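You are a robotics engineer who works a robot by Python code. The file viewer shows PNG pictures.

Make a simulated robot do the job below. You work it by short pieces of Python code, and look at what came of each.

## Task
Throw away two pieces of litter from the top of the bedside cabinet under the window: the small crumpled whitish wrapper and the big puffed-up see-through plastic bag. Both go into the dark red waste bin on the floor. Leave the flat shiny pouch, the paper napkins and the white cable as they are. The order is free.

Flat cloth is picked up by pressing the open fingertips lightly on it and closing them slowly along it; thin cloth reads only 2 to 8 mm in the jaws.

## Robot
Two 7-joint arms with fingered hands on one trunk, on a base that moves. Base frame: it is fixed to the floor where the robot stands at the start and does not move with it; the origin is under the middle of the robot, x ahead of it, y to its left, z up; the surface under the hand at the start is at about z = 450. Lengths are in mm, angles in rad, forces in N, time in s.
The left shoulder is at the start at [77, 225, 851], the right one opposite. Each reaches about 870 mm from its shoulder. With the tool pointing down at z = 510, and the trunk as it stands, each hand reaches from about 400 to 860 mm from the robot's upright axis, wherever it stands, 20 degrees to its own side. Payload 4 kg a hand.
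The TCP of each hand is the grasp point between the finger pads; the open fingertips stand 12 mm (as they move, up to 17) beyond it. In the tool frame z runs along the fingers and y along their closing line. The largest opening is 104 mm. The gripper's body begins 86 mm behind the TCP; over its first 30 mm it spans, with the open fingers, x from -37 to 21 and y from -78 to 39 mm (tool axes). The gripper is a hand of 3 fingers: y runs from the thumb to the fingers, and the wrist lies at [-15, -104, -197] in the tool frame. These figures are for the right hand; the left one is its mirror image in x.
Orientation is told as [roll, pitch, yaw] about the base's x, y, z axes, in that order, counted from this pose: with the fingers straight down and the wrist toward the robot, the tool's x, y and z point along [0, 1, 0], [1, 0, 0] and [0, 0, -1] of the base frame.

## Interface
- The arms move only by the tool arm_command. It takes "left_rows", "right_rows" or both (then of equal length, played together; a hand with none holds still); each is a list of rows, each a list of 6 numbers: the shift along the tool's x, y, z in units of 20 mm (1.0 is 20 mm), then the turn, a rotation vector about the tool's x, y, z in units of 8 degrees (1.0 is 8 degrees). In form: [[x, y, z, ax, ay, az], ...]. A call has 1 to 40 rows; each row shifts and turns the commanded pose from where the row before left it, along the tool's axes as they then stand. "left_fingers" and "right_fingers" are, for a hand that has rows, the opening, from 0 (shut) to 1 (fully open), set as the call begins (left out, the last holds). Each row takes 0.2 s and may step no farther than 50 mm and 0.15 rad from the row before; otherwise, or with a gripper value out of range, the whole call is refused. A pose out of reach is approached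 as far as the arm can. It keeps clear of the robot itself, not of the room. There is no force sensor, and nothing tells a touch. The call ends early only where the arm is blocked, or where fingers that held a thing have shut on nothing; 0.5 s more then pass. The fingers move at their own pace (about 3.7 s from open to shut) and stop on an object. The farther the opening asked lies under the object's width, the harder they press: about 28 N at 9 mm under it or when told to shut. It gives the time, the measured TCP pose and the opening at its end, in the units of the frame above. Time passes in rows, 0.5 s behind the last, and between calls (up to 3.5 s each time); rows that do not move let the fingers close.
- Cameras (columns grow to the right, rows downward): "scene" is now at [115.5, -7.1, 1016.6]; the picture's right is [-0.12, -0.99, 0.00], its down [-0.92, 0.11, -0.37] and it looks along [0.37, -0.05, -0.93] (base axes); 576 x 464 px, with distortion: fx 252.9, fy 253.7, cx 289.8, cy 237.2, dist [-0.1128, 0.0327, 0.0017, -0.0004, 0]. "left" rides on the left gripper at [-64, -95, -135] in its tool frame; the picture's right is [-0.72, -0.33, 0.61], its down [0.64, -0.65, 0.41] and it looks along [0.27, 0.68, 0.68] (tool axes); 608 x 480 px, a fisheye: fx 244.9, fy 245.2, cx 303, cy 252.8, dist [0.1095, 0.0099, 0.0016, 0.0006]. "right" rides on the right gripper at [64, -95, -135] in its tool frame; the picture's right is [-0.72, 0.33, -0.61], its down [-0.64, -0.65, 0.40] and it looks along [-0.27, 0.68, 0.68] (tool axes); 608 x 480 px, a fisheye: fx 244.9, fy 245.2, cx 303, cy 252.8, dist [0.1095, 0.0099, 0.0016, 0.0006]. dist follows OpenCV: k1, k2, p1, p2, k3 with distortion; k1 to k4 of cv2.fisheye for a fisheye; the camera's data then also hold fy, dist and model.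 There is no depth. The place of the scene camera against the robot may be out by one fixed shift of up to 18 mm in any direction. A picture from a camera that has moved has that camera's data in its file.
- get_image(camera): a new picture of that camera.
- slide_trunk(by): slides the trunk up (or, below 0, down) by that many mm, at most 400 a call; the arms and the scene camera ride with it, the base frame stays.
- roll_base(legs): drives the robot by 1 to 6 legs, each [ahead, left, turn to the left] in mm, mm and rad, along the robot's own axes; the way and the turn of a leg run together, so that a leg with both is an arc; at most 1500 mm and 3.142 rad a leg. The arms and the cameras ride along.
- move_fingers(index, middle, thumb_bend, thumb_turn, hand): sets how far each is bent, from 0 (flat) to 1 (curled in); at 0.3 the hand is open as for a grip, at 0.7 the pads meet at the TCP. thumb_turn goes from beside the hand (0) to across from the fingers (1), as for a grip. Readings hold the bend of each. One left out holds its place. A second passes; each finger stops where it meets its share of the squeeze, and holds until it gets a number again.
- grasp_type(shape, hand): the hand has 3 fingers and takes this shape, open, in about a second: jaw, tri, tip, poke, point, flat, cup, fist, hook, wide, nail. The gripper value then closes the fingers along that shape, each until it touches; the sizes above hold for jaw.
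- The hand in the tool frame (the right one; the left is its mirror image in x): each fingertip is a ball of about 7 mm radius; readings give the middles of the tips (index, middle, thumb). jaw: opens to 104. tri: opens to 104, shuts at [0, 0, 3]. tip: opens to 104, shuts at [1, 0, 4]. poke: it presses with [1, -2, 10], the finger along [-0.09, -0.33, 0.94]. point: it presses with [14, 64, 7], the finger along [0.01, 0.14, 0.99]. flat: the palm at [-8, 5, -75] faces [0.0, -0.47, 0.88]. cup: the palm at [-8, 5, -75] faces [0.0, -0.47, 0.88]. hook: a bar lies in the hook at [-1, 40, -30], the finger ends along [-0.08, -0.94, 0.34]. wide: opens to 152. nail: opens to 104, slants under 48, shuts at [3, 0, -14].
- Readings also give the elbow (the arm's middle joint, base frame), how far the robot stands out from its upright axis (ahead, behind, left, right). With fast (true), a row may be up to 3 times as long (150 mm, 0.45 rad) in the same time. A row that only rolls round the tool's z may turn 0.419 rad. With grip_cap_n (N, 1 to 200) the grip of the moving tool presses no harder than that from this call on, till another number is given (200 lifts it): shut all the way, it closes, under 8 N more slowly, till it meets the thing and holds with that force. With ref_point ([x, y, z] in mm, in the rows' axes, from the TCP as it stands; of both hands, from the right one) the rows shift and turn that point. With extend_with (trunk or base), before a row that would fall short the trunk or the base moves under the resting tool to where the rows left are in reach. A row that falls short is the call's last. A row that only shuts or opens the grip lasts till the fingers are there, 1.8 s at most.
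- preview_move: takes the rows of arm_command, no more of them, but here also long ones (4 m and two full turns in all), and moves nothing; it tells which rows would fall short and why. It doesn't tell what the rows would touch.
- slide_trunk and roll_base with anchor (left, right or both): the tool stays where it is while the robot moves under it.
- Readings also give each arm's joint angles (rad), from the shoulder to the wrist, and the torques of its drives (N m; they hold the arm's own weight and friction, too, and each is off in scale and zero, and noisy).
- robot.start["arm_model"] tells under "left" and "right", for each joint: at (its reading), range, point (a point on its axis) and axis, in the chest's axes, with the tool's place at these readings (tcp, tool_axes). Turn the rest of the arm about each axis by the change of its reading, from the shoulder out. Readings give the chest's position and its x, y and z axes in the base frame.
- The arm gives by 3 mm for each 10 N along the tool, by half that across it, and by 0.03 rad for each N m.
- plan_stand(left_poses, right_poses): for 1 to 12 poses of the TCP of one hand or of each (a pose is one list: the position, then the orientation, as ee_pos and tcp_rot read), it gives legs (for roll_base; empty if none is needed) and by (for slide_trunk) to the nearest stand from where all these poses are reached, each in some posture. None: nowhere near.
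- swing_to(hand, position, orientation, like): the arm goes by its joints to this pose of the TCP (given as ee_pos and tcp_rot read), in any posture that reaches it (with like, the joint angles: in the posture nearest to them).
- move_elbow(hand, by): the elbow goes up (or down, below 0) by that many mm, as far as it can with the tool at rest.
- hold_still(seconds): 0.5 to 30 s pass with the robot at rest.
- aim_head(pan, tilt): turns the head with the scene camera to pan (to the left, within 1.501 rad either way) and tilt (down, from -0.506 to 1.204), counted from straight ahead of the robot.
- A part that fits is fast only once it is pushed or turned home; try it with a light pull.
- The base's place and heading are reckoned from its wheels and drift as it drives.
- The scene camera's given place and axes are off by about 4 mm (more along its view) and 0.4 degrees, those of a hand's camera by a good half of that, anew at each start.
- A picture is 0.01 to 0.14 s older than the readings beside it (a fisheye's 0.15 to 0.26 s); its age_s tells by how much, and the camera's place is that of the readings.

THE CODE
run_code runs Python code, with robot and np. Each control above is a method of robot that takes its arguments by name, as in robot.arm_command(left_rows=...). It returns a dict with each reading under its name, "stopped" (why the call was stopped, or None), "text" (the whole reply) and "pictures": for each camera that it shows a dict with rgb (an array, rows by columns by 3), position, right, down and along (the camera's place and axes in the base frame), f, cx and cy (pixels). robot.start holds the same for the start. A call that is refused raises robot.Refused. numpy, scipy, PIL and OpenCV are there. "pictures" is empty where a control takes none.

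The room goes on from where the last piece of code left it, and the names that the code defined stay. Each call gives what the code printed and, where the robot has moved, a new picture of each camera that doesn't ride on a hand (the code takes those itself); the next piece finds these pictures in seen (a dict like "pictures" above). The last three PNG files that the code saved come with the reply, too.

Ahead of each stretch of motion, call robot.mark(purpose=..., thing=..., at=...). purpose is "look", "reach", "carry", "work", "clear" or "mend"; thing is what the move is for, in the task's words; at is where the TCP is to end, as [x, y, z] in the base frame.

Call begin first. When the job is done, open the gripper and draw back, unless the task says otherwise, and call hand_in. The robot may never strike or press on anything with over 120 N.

Request:
begin()

```text
The code runs in /workdir/runs/start0.
clock: 0.0
left_ee_pos: [448.3, 260.7, 678.4]
left_tcp_rot: [0.0, 0.002, 0.0]
left_grip_width: 103.9
left_shape: jaw
left_bend: [0.3, 0.3, 0.3, 0.97]
left_fingertips: [[-5.4, 58.3, 3.7], [10.6, 59.4, 4.2], [0.2, -58.6, 2.2]]
left_joint angles: [0.328, 0.674, 0.099, 2.456, 0.7, -2.009, 0.562]
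left_joint torques: [6.7, 4.58, 3.94, 2.0, -0.16, 0.6, 0.1]
left_elbow: [198.2, 418.1, 627.8]
right_ee_pos: [502.4, -80.2, 695.3]
right_tcp_rot: [0.001, 0.002, 0.0]
right_grip_width: 103.8
right_shape: jaw
right_bend: [0.3, 0.3, 0.3, 0.97]
right_fingertips: [[5.6, 57.8, 2.7], [-10.5, 59.0, 3.7], [0.1, -58.5, 2.2]]
right_joint angles: [0.869, 0.597, -0.56, 2.222, 0.627, -2.012, 1.073]
right_joint torques: [11.49, 1.78, 7.87, 1.56, -0.42, 0.39, 0.23]
right_elbow: [338.5, -351.5, 707.7]
trunk travel left (down, up): [-265.0, 675.0]
robot x, y, heading: [-3.3, -1.8, 0.001]
stands out: [579.0, 304.0, 496.0, 426.0]
chest position: [1.3, -0.0, 849.9]
chest axes: [[1.0, 0.0, -0.0022], [0.0, 1.0, -0.0006], [0.0022, 0.0006, 1.0]]
head pan, tilt: [-0.12, 1.192]
at 0 s; pictures: scene
```

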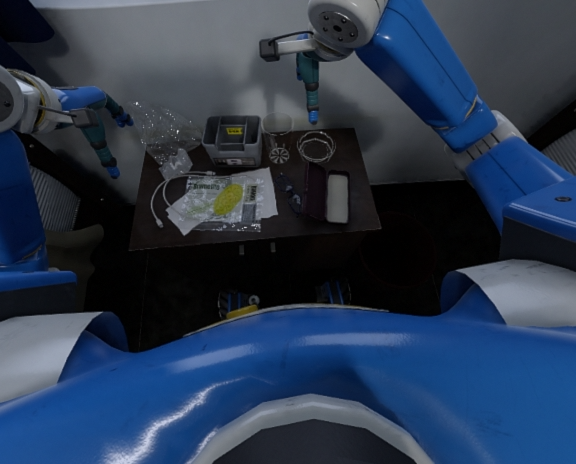

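```python
from PIL import Image
import cv2
print(robot.start.keys())
def save(p,name,scale=2,gamma=1.0,crop=None):
    im=p['rgb'] if isinstance(p,dict) else p
    if crop: im=im[crop[1]:crop[3],crop[0]:crop[2]]
    im=(255*(im/255.)**gamma).astype(np.uint8)
    im=cv2.resize(im,None,fx=scale,fy=scale,interpolation=cv2.INTER_CUBIC)
    Image.fromarray(im).save(name)
def get(c):
    r=robot.get_image(camera=c)
    return r['pictures'][c]
S0=get('scene');L0=get('left');R0=get('right')
for p in (S0,L0,R0): print({k:v for k,v in p.items() if k!='rgb'})
save(S0,'s.png',2,0.55);save(L0,'l.png',2,0.7);save(R0,'r.png',2,0.7)
print(robot.start['arm_model'])
```

```text
dict_keys(['stopped', 'text', 'clock', 'left_ee_pos', 'left_tcp_rot', 'left_grip_width', 'left_shape', 'left_bend', 'left_fingertips', 'left_joint angles', 'left_joint torques', 'left_elbow', 'right_ee_pos', 'right_tcp_rot', 'right_grip_width', 'right_shape', 'right_bend', 'right_fingertips', 'right_joint angles', 'right_joint torques', 'right_elbow', 'trunk travel left (down, up)', 'robot x, y, heading', 'stands out', 'chest position', 'chest axes', 'head pan, tilt', 'pictures', 'arm_model'])
{'position': array([ 115.5,   -7.1, 1016.6]), 'right': array([-1.207e-01, -9.927e-01,  9.000e-04]), 'down': array([-0.923 ,  0.1119, -0.3682]), 'along': array([ 0.3654, -0.0452, -0.9297]), 'f': 252.9, 'cx': 289.8, 'cy': 237.2, 'fy': 253.7, 'dist': array([-0.1128,  0.0327,  0.0017, -0.0004,  0.    ]), 'model': 'radial', 'age_s': 0.089}
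{'position': array([354.3, 197.6, 814.3]), 'right': array([-0.3269, -0.7195, -0.6127]), 'down': array([-0.6539,  0.6403, -0.4031]), 'along': array([ 0.6823,  0.2688, -0.6798]), 'f': 244.9, 'cx': 303.0, 'cy': 252.8, 'fy': 245.2, 'dist': array([0.1095, 0.0099, 0.0016, 0.0006]), 'model': 'fisheye', 'age_s': 0.242}
{'position': array([410.6, -14.9, 831.7]), 'right': array([ 0.3289, -0.7185,  0.6129]), 'down': array([-0.6531, -0.6419, -0.4018]), 'along': array([ 0.682 , -0.2681, -0.6804]), 'f': 244.9, 'cx': 303.0, 'cy': 252.8, 'fy': 245.2, 'dist': array([0.1095, 0.0099, 0.0016, 0.0006]), 'model': 'fisheye', 'age_s': 0.228}
{'left': {'at': [0.32865, 0.6737, 0.09983, 2.4562, 0.70023, -2.00887, 0.56112], 'range': [[-1.15192, 2.96706], [-0.40143, 2.56563], [-2.56563, 2.56563], [0.03491, 2.51327], [-2.86234, 2.86234], [-2.00713, 2.00713], [-3.00197, 3.00197]], 'point': [[68.1, 154.5, 1.1], [74.8, 224.2, 2.2], [103.8, 282.7, -68.1], [199.3, 418.7, -221.2], [262.9, 380.5, -144.5], [340.0, 275.5, 29.8], [373.3, 275.6, -14.0]], 'axis': [[0.0007, -0.9552, -0.2961], [0.9458, -0.0956, 0.3104], [-0.3021, -0.6096, 0.7329], [0.2129, -0.7926, -0.5714], [-0.3543, 0.4824, -0.8011], [-0.4239, -0.8464, -0.3222], [-0.6045, -0.0005, 0.7966]], 'slides': [False, False, False, False, False, False, False], 'tcp': [445.1, 260.6, -167.1], 'tool_axes': [[0.0, 1.0, 0.0006], [1.0, 0.0, 0.0034], [0.0034, 0.0006, -1.0]]}, 'right': {'at': [0.8697, 0.5969, -0.56025, 2.2218, 0.62622, -2.01254, 1.07373], 'range': [[-1.15192, 2.96706], [-0.40143, 2.56563], [-2.56563, 2.56563], [0.03491, 2.51327], [-2.86234, 2.86234], [-2.00713, 2.00713], [-3.00197, 3.00197]], 'point': [[68.1, -155.5, 0.9], [83.9, -223.3, 7.9], [154.1, -267.7, -40.2], [338.0, -351.6, -141.3], [376.3, -269.6, -84.9], [394.8, -96.7, 46.0], [428.0, -96.7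, 2.2]], 'axis': [[-0.0007, -0.9555, 0.295], [-0.6434, -0.2254, -0.7316], [0.7318, -0.4616, -0.5014], [0.1517, -0.607, 0.7801], [0.0851, 0.7943, 0.6015], [0.7, -0.4773, 0.5312], [0.6046, 0.0003, -0.7965]], 'slides': [False, False, False, False, False, False, False], 'tcp': [499.9, -81.5, -150.8], 'tool_axes': [[0.0002, 1.0, 0.0005], [1.0, -0.0002, 0.0035], [0.0035, 0.0005, -1.0]]}}
at 0 s; pictures: s.png, l.png, r.png
```

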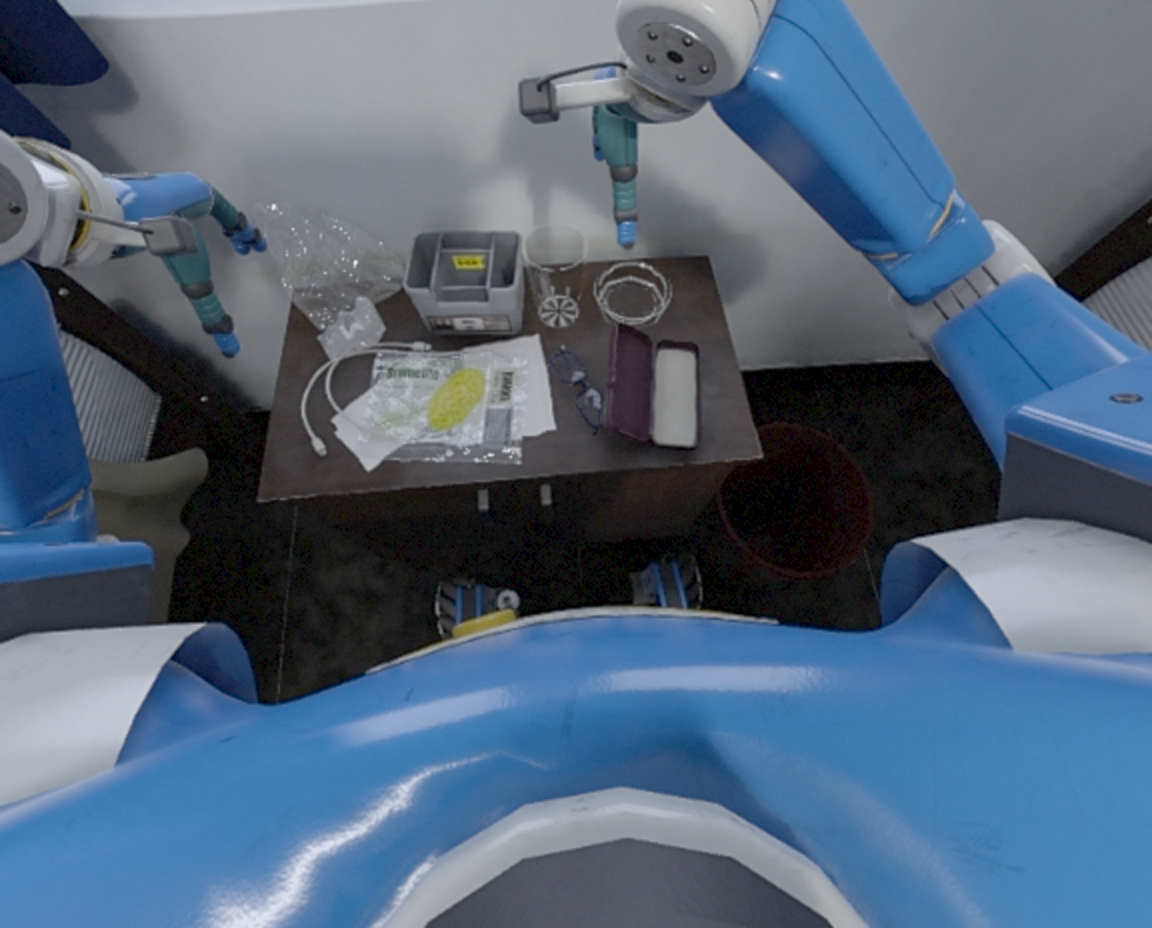

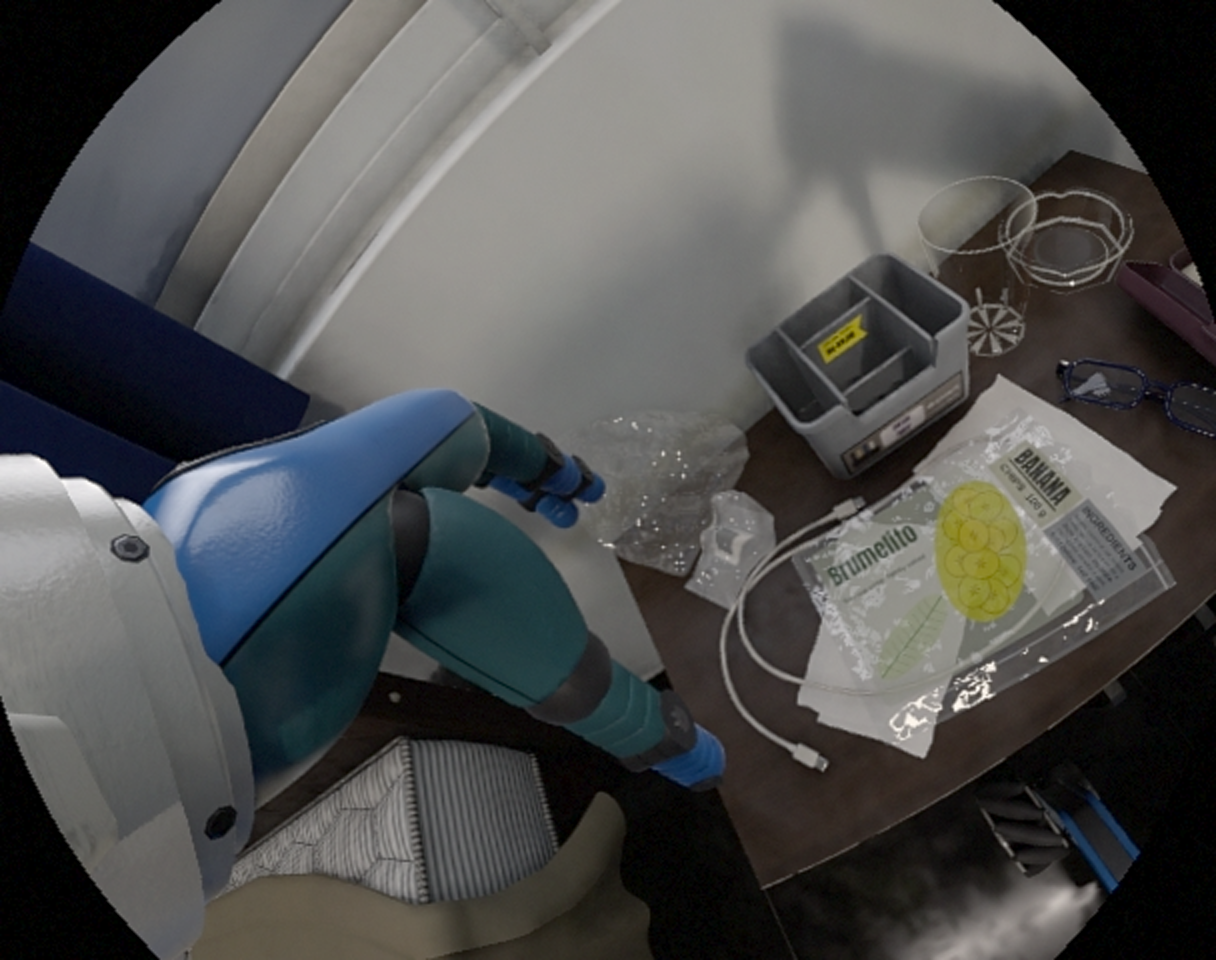

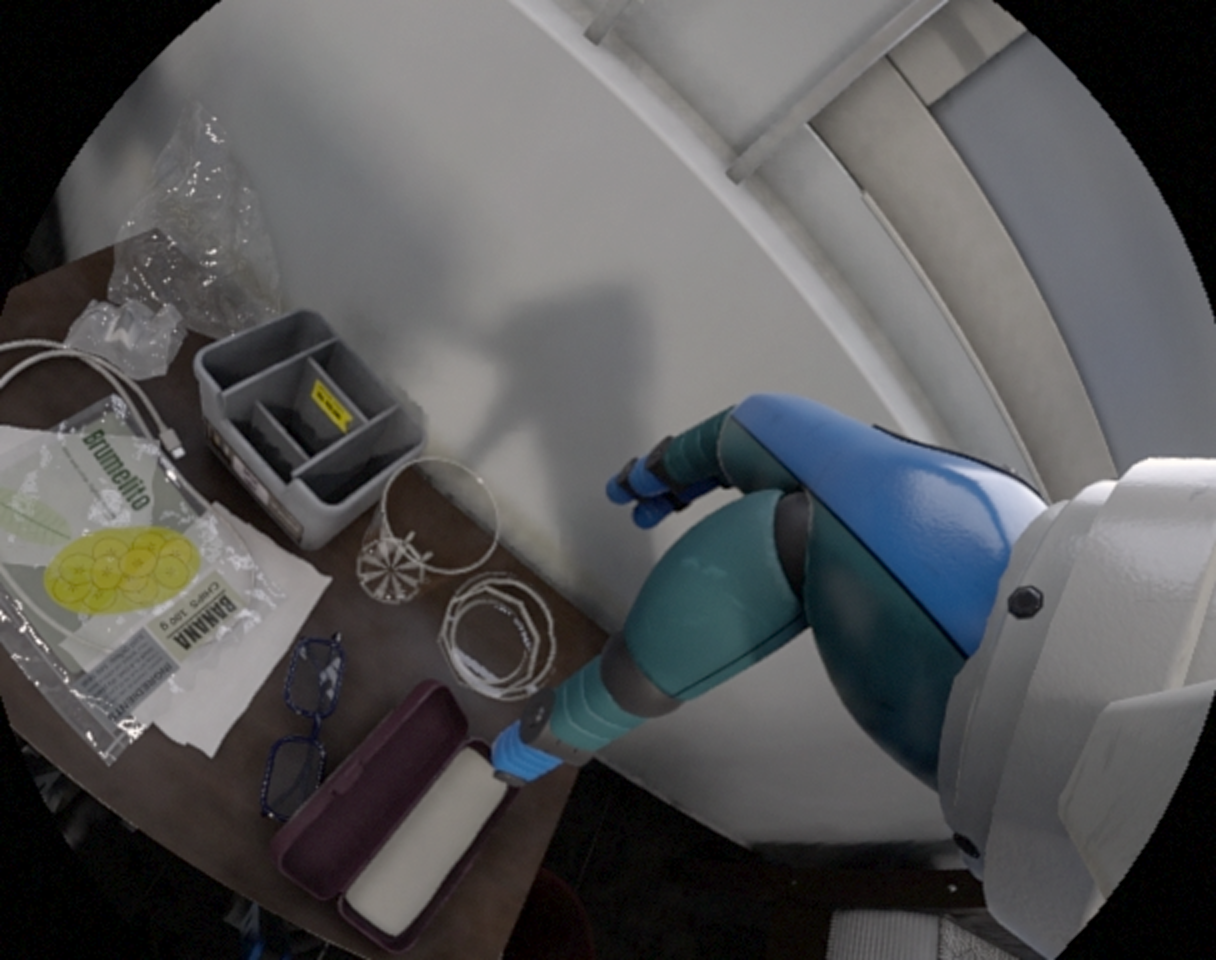

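```python
from scipy.spatial.transform import Rotation as Rot
def avg(c,n=6):
    ps=[get(c) for i in range(n)]
    p=dict(ps[-1]); p['rgb']=np.mean([q['rgb'].astype(float) for q in ps],0)
    return p
def ray(p,u,v):
    K=np.array([[p['f'],0,p['cx']],[0,p['fy'],p['cy']],[0,0,1.]])
    pt=np.array([[[u,v]]],float)
    if p['model']=='fisheye':
        xd=(u-p['cx'])/p['f']; yd=(v-p['cy'])/p['fy']; td=np.hypot(xd,yd); k=p['dist']; t=td
        for i in range(30):
            f=t*(1+k[0]*t**2+k[1]*t**4+k[2]*t**6+k[3]*t**8)-td
            df=1+3*k[0]*t**2+5*k[1]*t**4+7*k[2]*t**6+9*k[3]*t**8
            t-=f/df
        d=np.array([np.sin(t)*xd/td,np.sin(t)*yd/td,np.cos(t)])
    else:
        x,y=cv2.undistortPointsIter(pt,K,np.array(p['dist']),None,None,(3,100,1e-9))[0,0]
        d=np.array([x,y,1.])
    D=d[0]*p['right']+d[1]*p['down']+d[2]*p['along']
    return np.array(p['position'],float),D/np.linalg.norm(D)
def proj(p,X):
    X=np.atleast_2d(np.array(X,float))-p['position']
    c=np.stack([X@p['right'],X@p['down'],X@p['along']],1)
    if p['model']=='fisheye':
        r=np.hypot(c[:,0],c[:,1]); t=np.arctan2(r,c[:,2]);k=p['dist']
        td=t*(1+k[0]*t**2+k[1]*t**4+k[2]*t**6+k[3]*t**8)
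        return np.stack([p['cx']+p['f']*td*c[:,0]/r,p['cy']+p['fy']*td*c[:,1]/r],1)
    K=np.array([[p['f'],0,p['cx']],[0,p['fy'],p['cy']],[0,0,1.]])
    return cv2.projectPoints(c,np.zeros(3),np.zeros(3),K,np.array(p['dist']))[0][:,0]
def onz(p,u,v,z):
    o,d=ray(p,u,v); return o+d*(z-o[2])/d[2]
def tri(*obs):
    A=np.zeros((3,3));b=np.zeros(3);rs=[]
    for p,u,v in obs:
        o,d=ray(p,u,v);M=np.eye(3)-np.outer(d,d);A+=M;b+=M@o;rs.append((o,M))
    X=np.linalg.solve(A,b)
    return X.round(1),[round(float(np.linalg.norm(M@(X-o))),1) for o,M in rs]
def zoom(p,name,crop,scale=6,gamma=0.7,pts=None,grid=10):
    im=p['rgb'][crop[1]:crop[3],crop[0]:crop[2]]
    im=np.clip(255*(im/255.)**gamma,0,255).astype(np.uint8)
    im=cv2.resize(im,None,fx=scale,fy=scale,interpolation=cv2.INTER_CUBIC)
    if grid:
        for u in range((crop[0]//grid+1)*grid,crop[2],grid):
            x=int((u-crop[0]+.5)*scale); cv2.line(im,(x,0),(x,8),(255,255,0),1)
            if u%(2*grid)==0: cv2.putText(im,str(u),(x-12,20),0,0.4,(255,255,0),1)
        for v in range((crop[1]//grid+1)*grid,crop[3],grid):
            y=int((v-crop[1]+.5)*scale); cv2.line(im,(0,y),(8,y),(255,255,0),1)
            if v%(2*grid)==0: cv2.putText(im,str(v),(10,y+4),0,0.4,(255,255,0),1)
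    if pts is not None:
        for i,(u,v) in enumerate(proj(p,pts)):
            c=(int((u-crop[0]+.5)*scale),int((v-crop[1]+.5)*scale))
            cv2.circle(im,c,3,(255,0,0),-1); cv2.putText(im,str(i),(c[0]+4,c[1]),0,0.4,(0,255,0),1)
    Image.fromarray(im).save(name)
S0=avg('scene',10);L0=avg('left');R0=avg('right')
zoom(S0,'s.png',(110,85,250,245),7,0.7)
zoom(L0,'l.png',(270,185,440,345),7,0.8)
zoom(R0,'r.png',(0,40,170,240),6,0.8)
print(robot.get_image(camera='scene')['text'])
```

```text
taken
at 0 s; pictures: s.png, l.png, r.png
```

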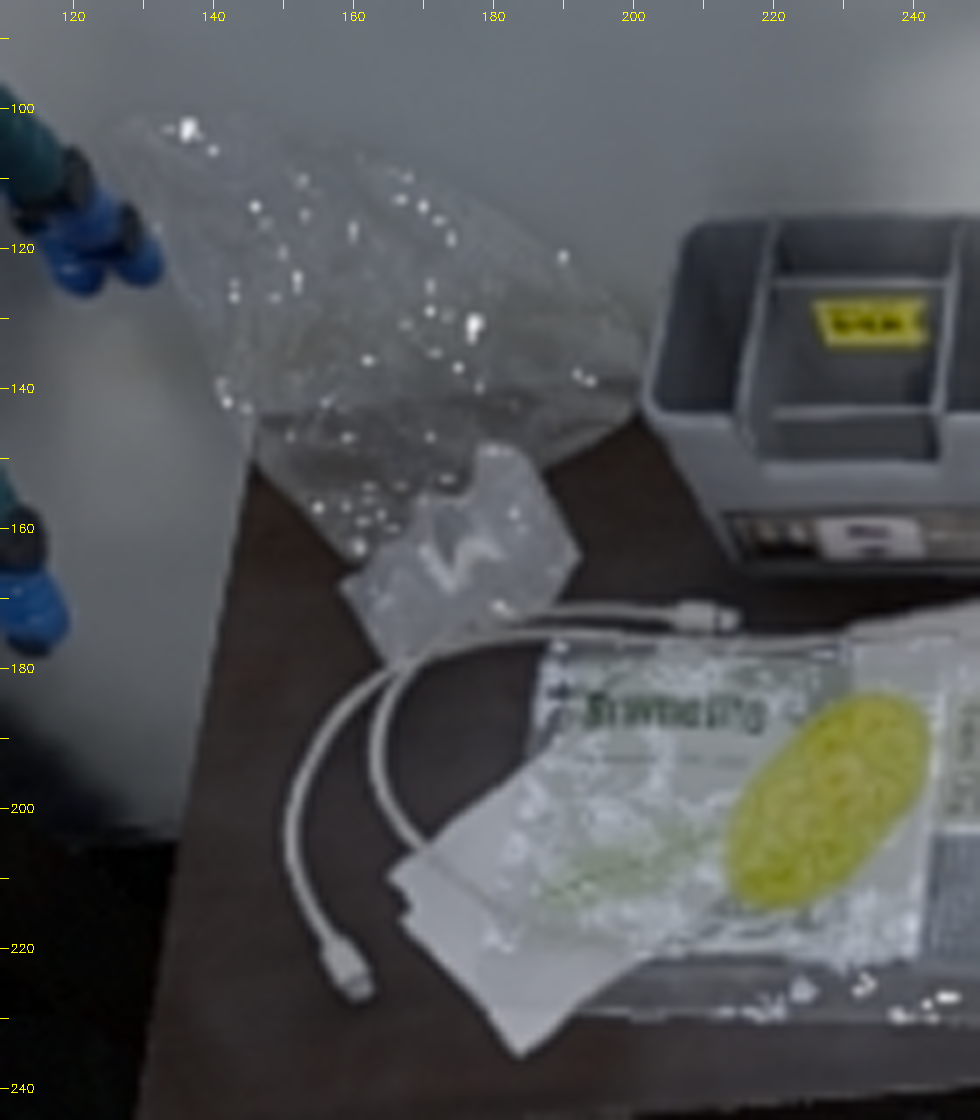

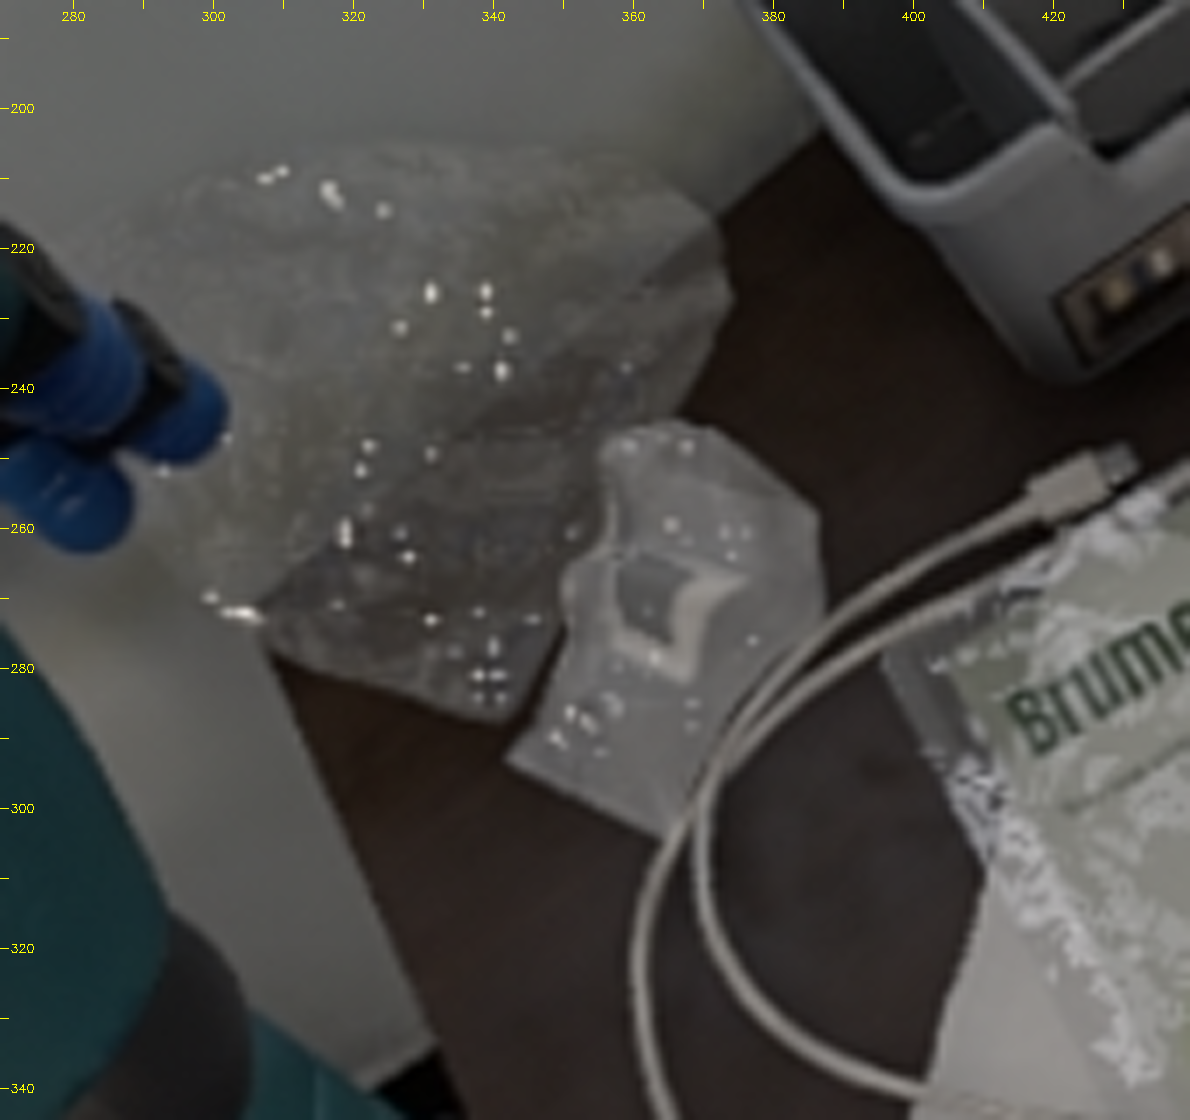

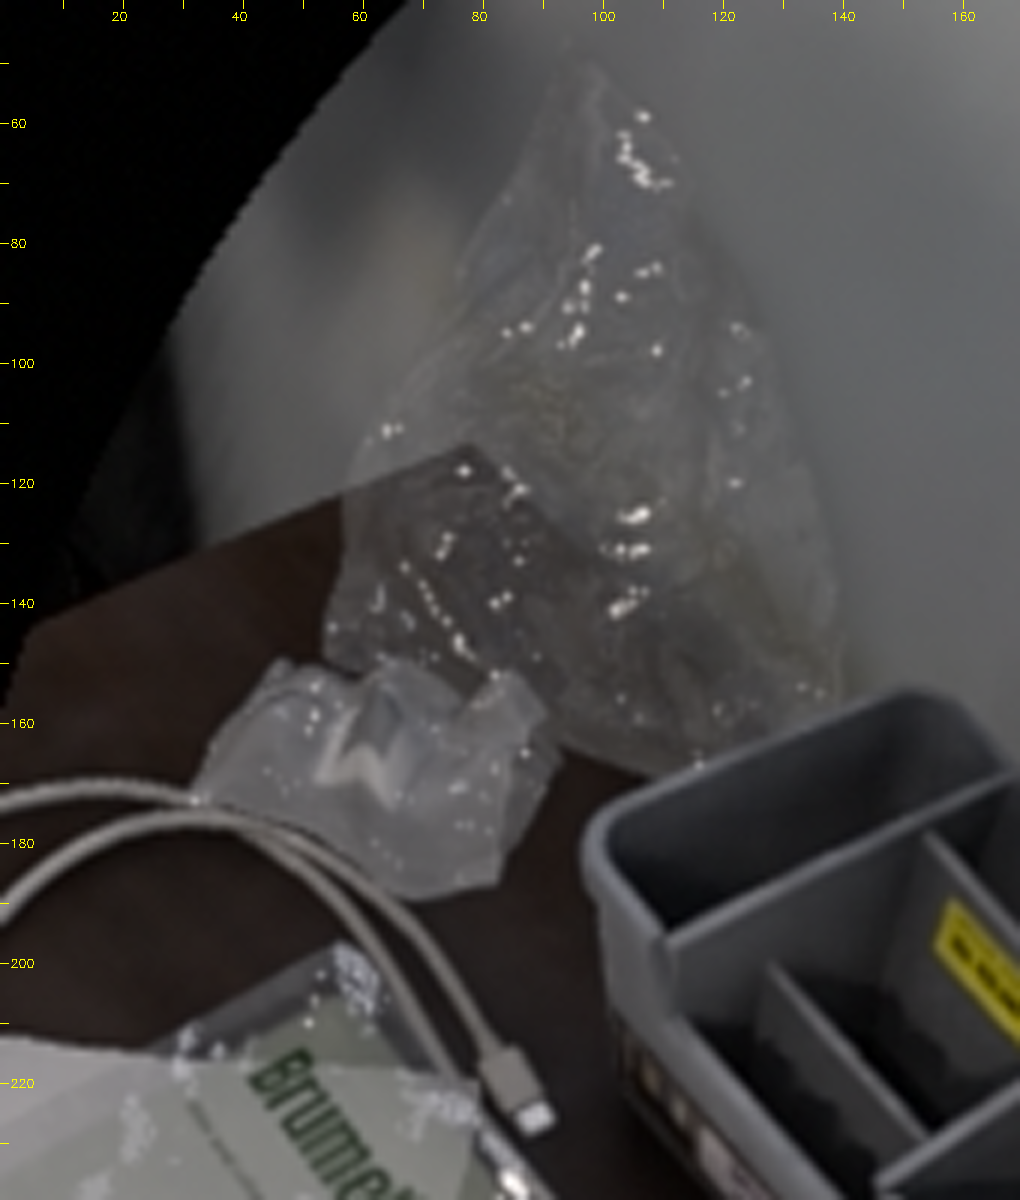

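```python
F={'plug':((214,173),(430,250),(89.5,226)),
'wL':((158.5,168),(341.5,293),(46,149.5)),
'wR':((192.5,164),(386.5,258.5),(82.5,186.5)),
'm1':((174,168),(367,281),(53,169.5)),
'm2':((181,163.5),(376,267.5),(65,174)),
'wT':((178,148.5),(356,247),(84,151.5)),
'wT2':((169,155.5),(350.5,266),(63,149.5)),
'cabBL':((146,144),(306,272),(78,113.5)),
'pouch':((187,176.5),(395.5,277.5),(56,196.5)),
'nap':((269.5,167),(499.5,187),(165.5,289)),
'nap2':((277,214),(587.5,243),(105,378)),
'cross':((167,179),(370,298),(34,175)),
}
for k,(s,l,r) in F.items():
    print(k,'LR',tri((L0,*l),(R0,*r)),'all',tri((S0,*s),(L0,*l),(R0,*r)), 'Sproj',proj(S0,tri((L0,*l),(R0,*r))[0]).round(1),s)
print('bag tip',tri((S0,127,102),(R0,96,48)))
print('cabFL',tri((S0,129,250),(L0,381,444)))
print('cabBR',tri((S0,354,128),(L0,536,75)))
for uv in [(129,250),(146,144),(354,128),(381,228)]: print(onz(S0,*uv,450).round())
zoom(S0,'s.png',(300,150,500,330),5,0.4)
save(S0,'s2.png',2,0.4)
zoom(R0,'r.png',(200,330,540,480),3,0.4)
```

```text
plug LR (array([531.8, 150.7, 463.4]), [0.8, 0.8]) all (array([532.1, 147.6, 467.5]), [5.9, 4.4, 1.7]) Sproj [[211.6 175.7]] (214, 173)
wL LR (array([572.2, 306.4, 461.2]), [0.4, 0.4]) all (array([570. , 300. , 469.4]), [5.5, 4.7, 1.7]) Sproj [[156.4 171. ]] (158.5, 168)
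wR LR (array([569.5, 210.3, 463.1]), [0.5, 0.5]) all (array([568.8, 206.2, 468.9]), [6.1, 4.8, 1.5]) Sproj [[190.2 167. ]] (192.5, 164)
m1 LR (array([551.9, 255.6, 474.6]), [0.3, 0.3]) all (array([550.3, 249.8, 483.3]), [6.5, 5.4, 2.1]) Sproj [[171.8 171.8]] (174, 168)
m2 LR (array([555.5, 230.6, 484.4]), [0.2, 0.2]) all (array([554.3, 226.3, 492.2]), [5.9, 4.9, 1.8]) Sproj [[179.6 167.3]] (181, 163.5)
wT LR (array([593.3, 234.1, 505.9]), [1.0, 1.0]) all (array([592.8, 230.9, 509.5]), [4.7, 3.3, 2.3]) Sproj [[176.1 150.8]] (178, 148.5)
wT2 LR (array([575. , 259.2, 500.6]), [1.5, 1.5]) all (array([573.7, 254.4, 507.1]), [5.8, 4.3, 3.1]) Sproj [[167.  158.8]] (169, 155.5)
cabBL LR (array([664.2, 350.8, 460. ]), [0.7, 0.7]) all (array([660.7, 344.5, 468.9]), [6.0, 5.0, 1.8]) Sproj [[145.1 147.5]] (146, 144)
pouch LR (array([528.1, 216.9, 469.7]), [0.4, 0.4]) all (array([527.7, 214.7, 473.9]), [3.1, 2.4, 1.4]) Sproj [[186.2 178.5]] (187, 176.5)
nap LR (array([533.4,   6.3, 465.2]), [1.2, 1.2]) all (array([536.1,   2.1, 462.6]), [7.1, 3.1, 4.8]) Sproj [[265.6 168.8]] (269.5, 167)
nap2 LR (array([392.6,  -3.5, 463.9]), [1.3, 1.3]) all (array([393.7,  -5.9, 464.5]), [5.0, 3.1, 2.7]) Sproj [[274.4 215.8]] (277, 214)
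cross LR (array([526.7, 267. , 470.8]), [0.4, 0.4]) all (array([526. , 265.1, 476. ]), [2.7, 1.7, 2.1]) Sproj [[167.5 181. ]] (167, 179)
bag tip (array([667.7, 319. , 608.4]), [2.8, 2.8])
cabFL (array([342.8, 351.4, 472.5]), [3.0, 3.0])
cabBR (array([ 658. , -266.4,  453.9]), [2.7, 2.7])
[353. 363. 450.]
[688. 356. 450.]
[ 665. -269.  450.]
[ 335. -263.  450.]
at 0 s; pictures: s.png, s2.png, r.png
```

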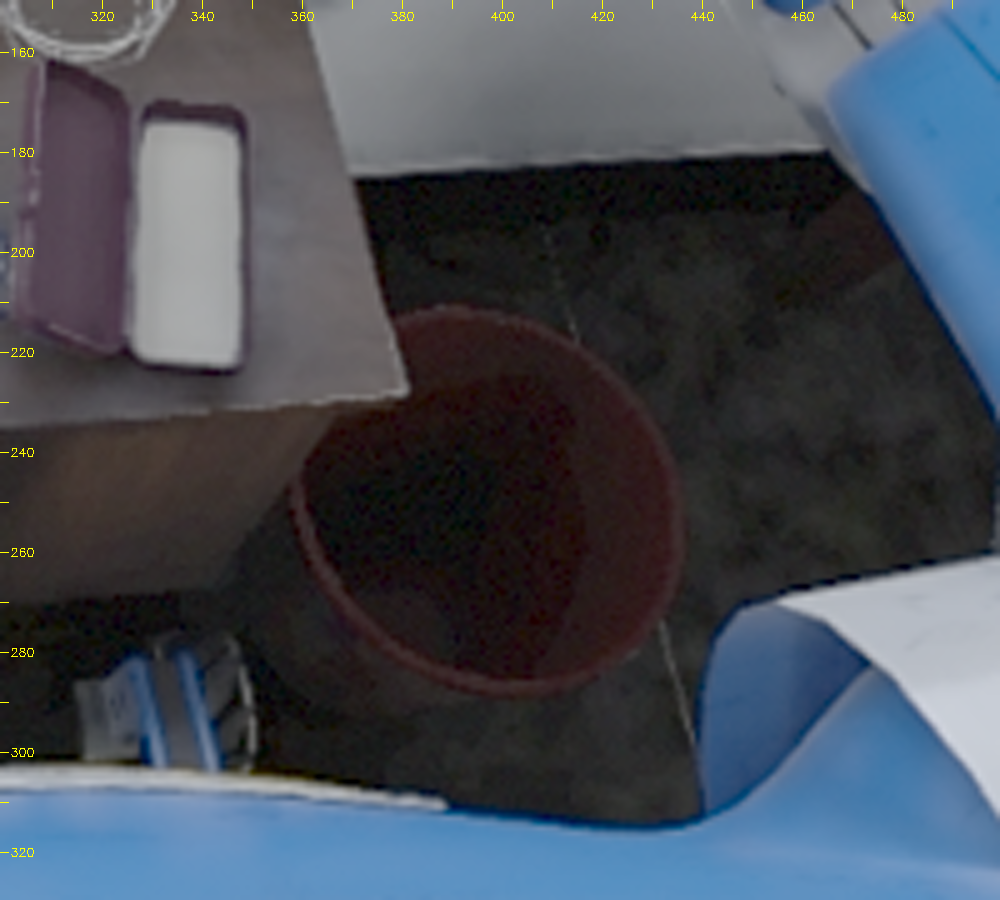

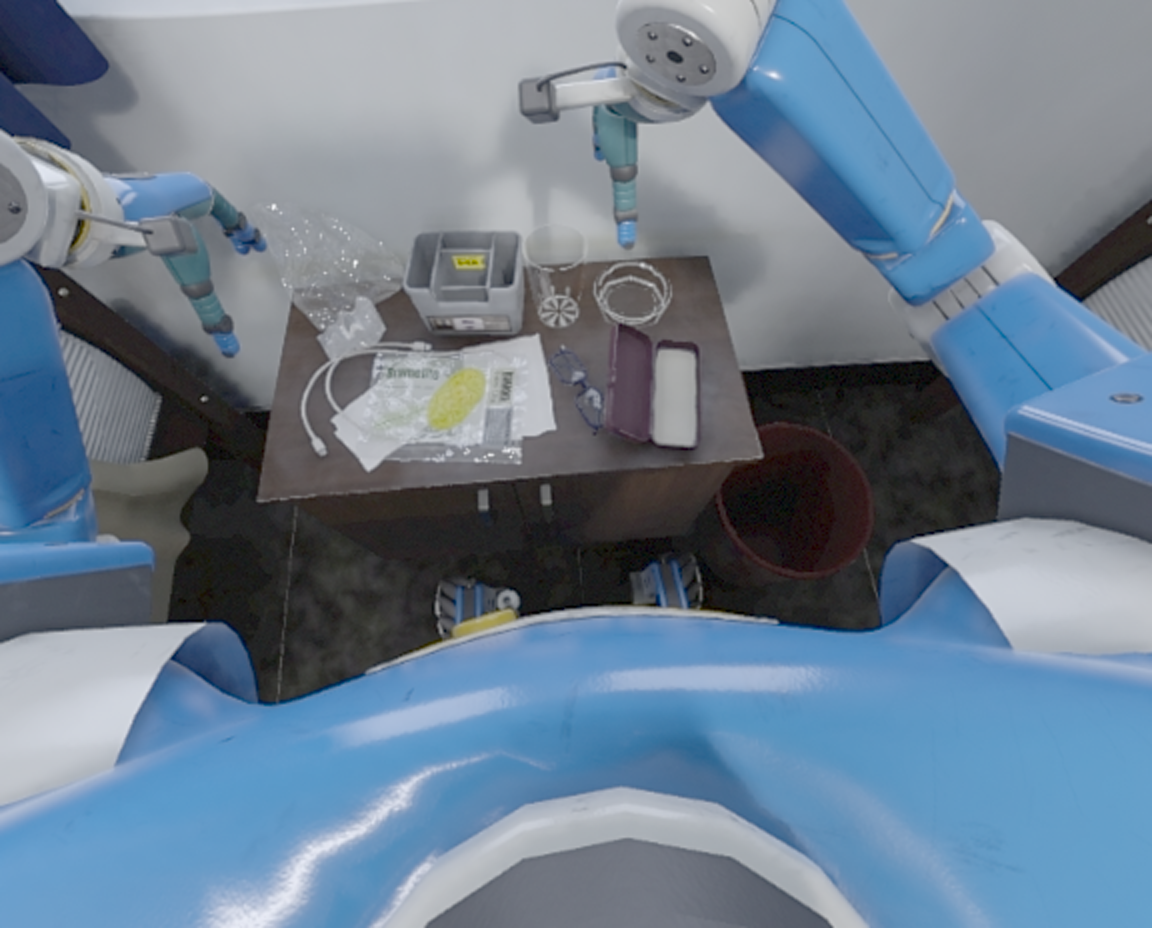

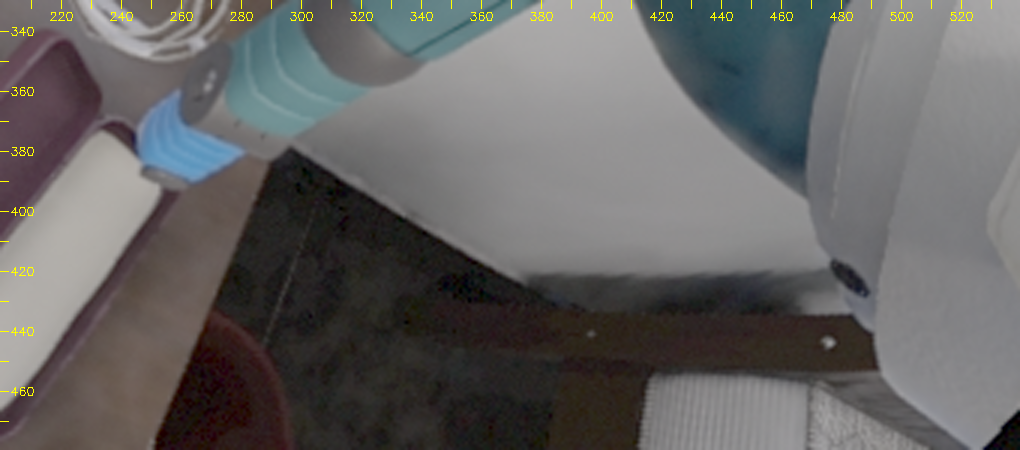

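```python
from scipy.optimize import least_squares
R00=np.array([[0,1,0],[1,0,0],[0,0,-1.]]).T
def RotOf(rpy): return Rot.from_euler('xyz',rpy).as_matrix()@R00
def rpyOf(R): return Rot.from_matrix(R@R00.T).as_euler('xyz')
st=robot.start
def tips(st,h): return np.array(st[h+'_ee_pos'])+np.array(st[h+'_fingertips'])@RotOf(st[h+'_tcp_rot']).T
P=[tri((L0,*l),(R0,*r))[0] for k,(s,l,r) in F.items()];U=[s for k,(s,l,r) in F.items()]
def res(d):
    q=dict(S0);q['position']=S0['position']+d
    return np.r_[(proj(q,P)-np.array(U)).ravel(),d/20]
sol=least_squares(res,np.zeros(3));print(sol.x,sol.fun.round(1))
dS=sol.x
def fix(p):
    q=dict(p);q['position']=p['position']+dS;return q
S0c=fix(S0)
T=np.vstack([tips(st,'left'),tips(st,'right')])
zoom(S0c,'s.png',(90,60,340,200),5,0.7,pts=T)
rimS=[(378,213.5),(390,211),(404,213),(415,218.5),(428,231),(435,245),(436.5,257),(433,272),(423,283),(404,288.5),(385,285),(370,275),(361,261),(358,249)]
rimR=[(271,434),(280,438),(288,446),(293,457),(296,470)]
def res2(x):
    r=[np.linalg.norm(onz(S0c,*u,x[2])[:2]-x[:2])-x[3] for u in rimS]+[np.linalg.norm(onz(R0,*u,x[2])[:2]-x[:2])-x[3] for u in rimR]
    return r
s2=least_squares(res2,[330,-400,280,120]);print(s2.x,s2.fun.round(1))
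for z in (200,250,300):
    s3=least_squares(lambda x:res2([x[0],x[1],z,x[2]])[:14],[330,-400,120]);print(z,s3.x.round())
print('wall', onz(S0c,400,195,0),onz(S0c,450,191,0),[onz(S0c,400,183,z) for z in (0,70,100)])
for uv in [(129,250),(146,144),(354,128),(381,228)]: print(onz(S0c,*uv,460).round())
print('bag tip',tri((S0c,127,102),(R0,96,48)))
zoom(L0,'l.png',(200,180,400,420),4,0.7,pts=T[:3])
```

```text
[  0.80671832   8.80986178 -11.2491245 ] [-0.2  0.  -0.9  0.3 -0.5  0.2 -0.7  1.1  0.2  0.9 -0.3 -0.8 -0.5  0.3
  0.1  0.7  0.9 -0.7 -0.9 -1.   0.8 -0.4  1.9 -0.6  0.   0.4 -0.6]
[ 326.81556247 -360.91347562  279.75069445  127.03338664] [-0.4  0.4  0.6 -0.5 -1.4 -1.  -1.   0.4  0.3 -0.9  0.6  1.9  0.1 -1.5
 -3.1  0.8  2.5  1.2  1.2]
200 [ 350. -400.  141.]
250 [ 335. -375.  132.]
300 [ 321. -350.  123.]
wall [ 660.90166075 -587.94259476    0.        ] [ 657.86982542 -850.09174924    0.        ] [array([ 725.98426327, -608.14733062,    0.        ]), array([ 683.5339813 , -565.68454026,   70.        ]), array([ 665.34100331, -547.48620153,  100.        ])]
[345. 358. 460.]
[667. 352. 460.]
[ 646. -251.  460.]
[ 328. -244.  460.]
bag tip (array([676.1, 331.9, 596.1]), [0.9, 0.9])
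at 0 s; pictures: s.png, l.png
```

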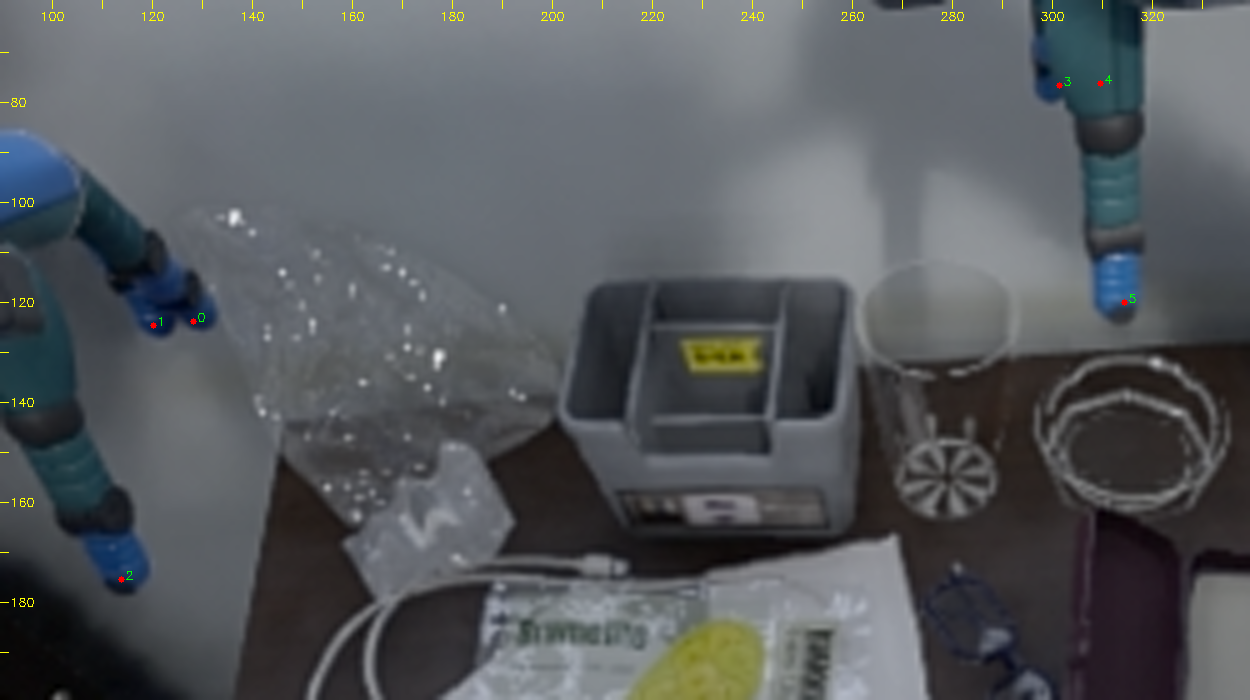

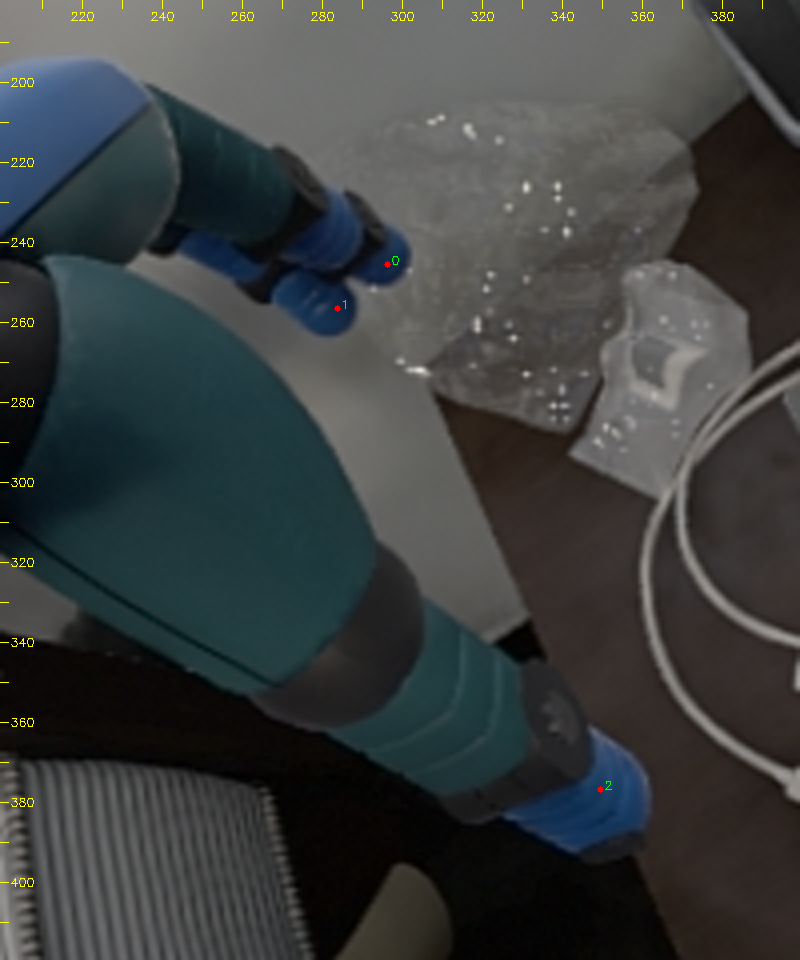

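```python
def enh(p,lo,hi):
    q=dict(p);q['rgb']=np.clip((p['rgb']-lo)/(hi-lo),0,1)*255;return q
S0=avg('scene',25);L0=avg('left',20);R0=avg('right',20);S0c=fix(S0)
def hp(p,s=6,g=6):
    q=dict(p);a=p['rgb'].astype(np.float32);q['rgb']=np.clip(128+g*(a-cv2.GaussianBlur(a,(0,0),s)),0,255);return q
zoom(enh(S0c,50,125),'s.png',(110,85,220,195),9,1)
zoom(enh(L0,50,125),'l.png',(260,190,400,315),8,1)
zoom(enh(R0,45,115),'r.png',(20,35,160,200),7,1)
```

```text
at 0 s; pictures: s.png, l.png, r.png
```

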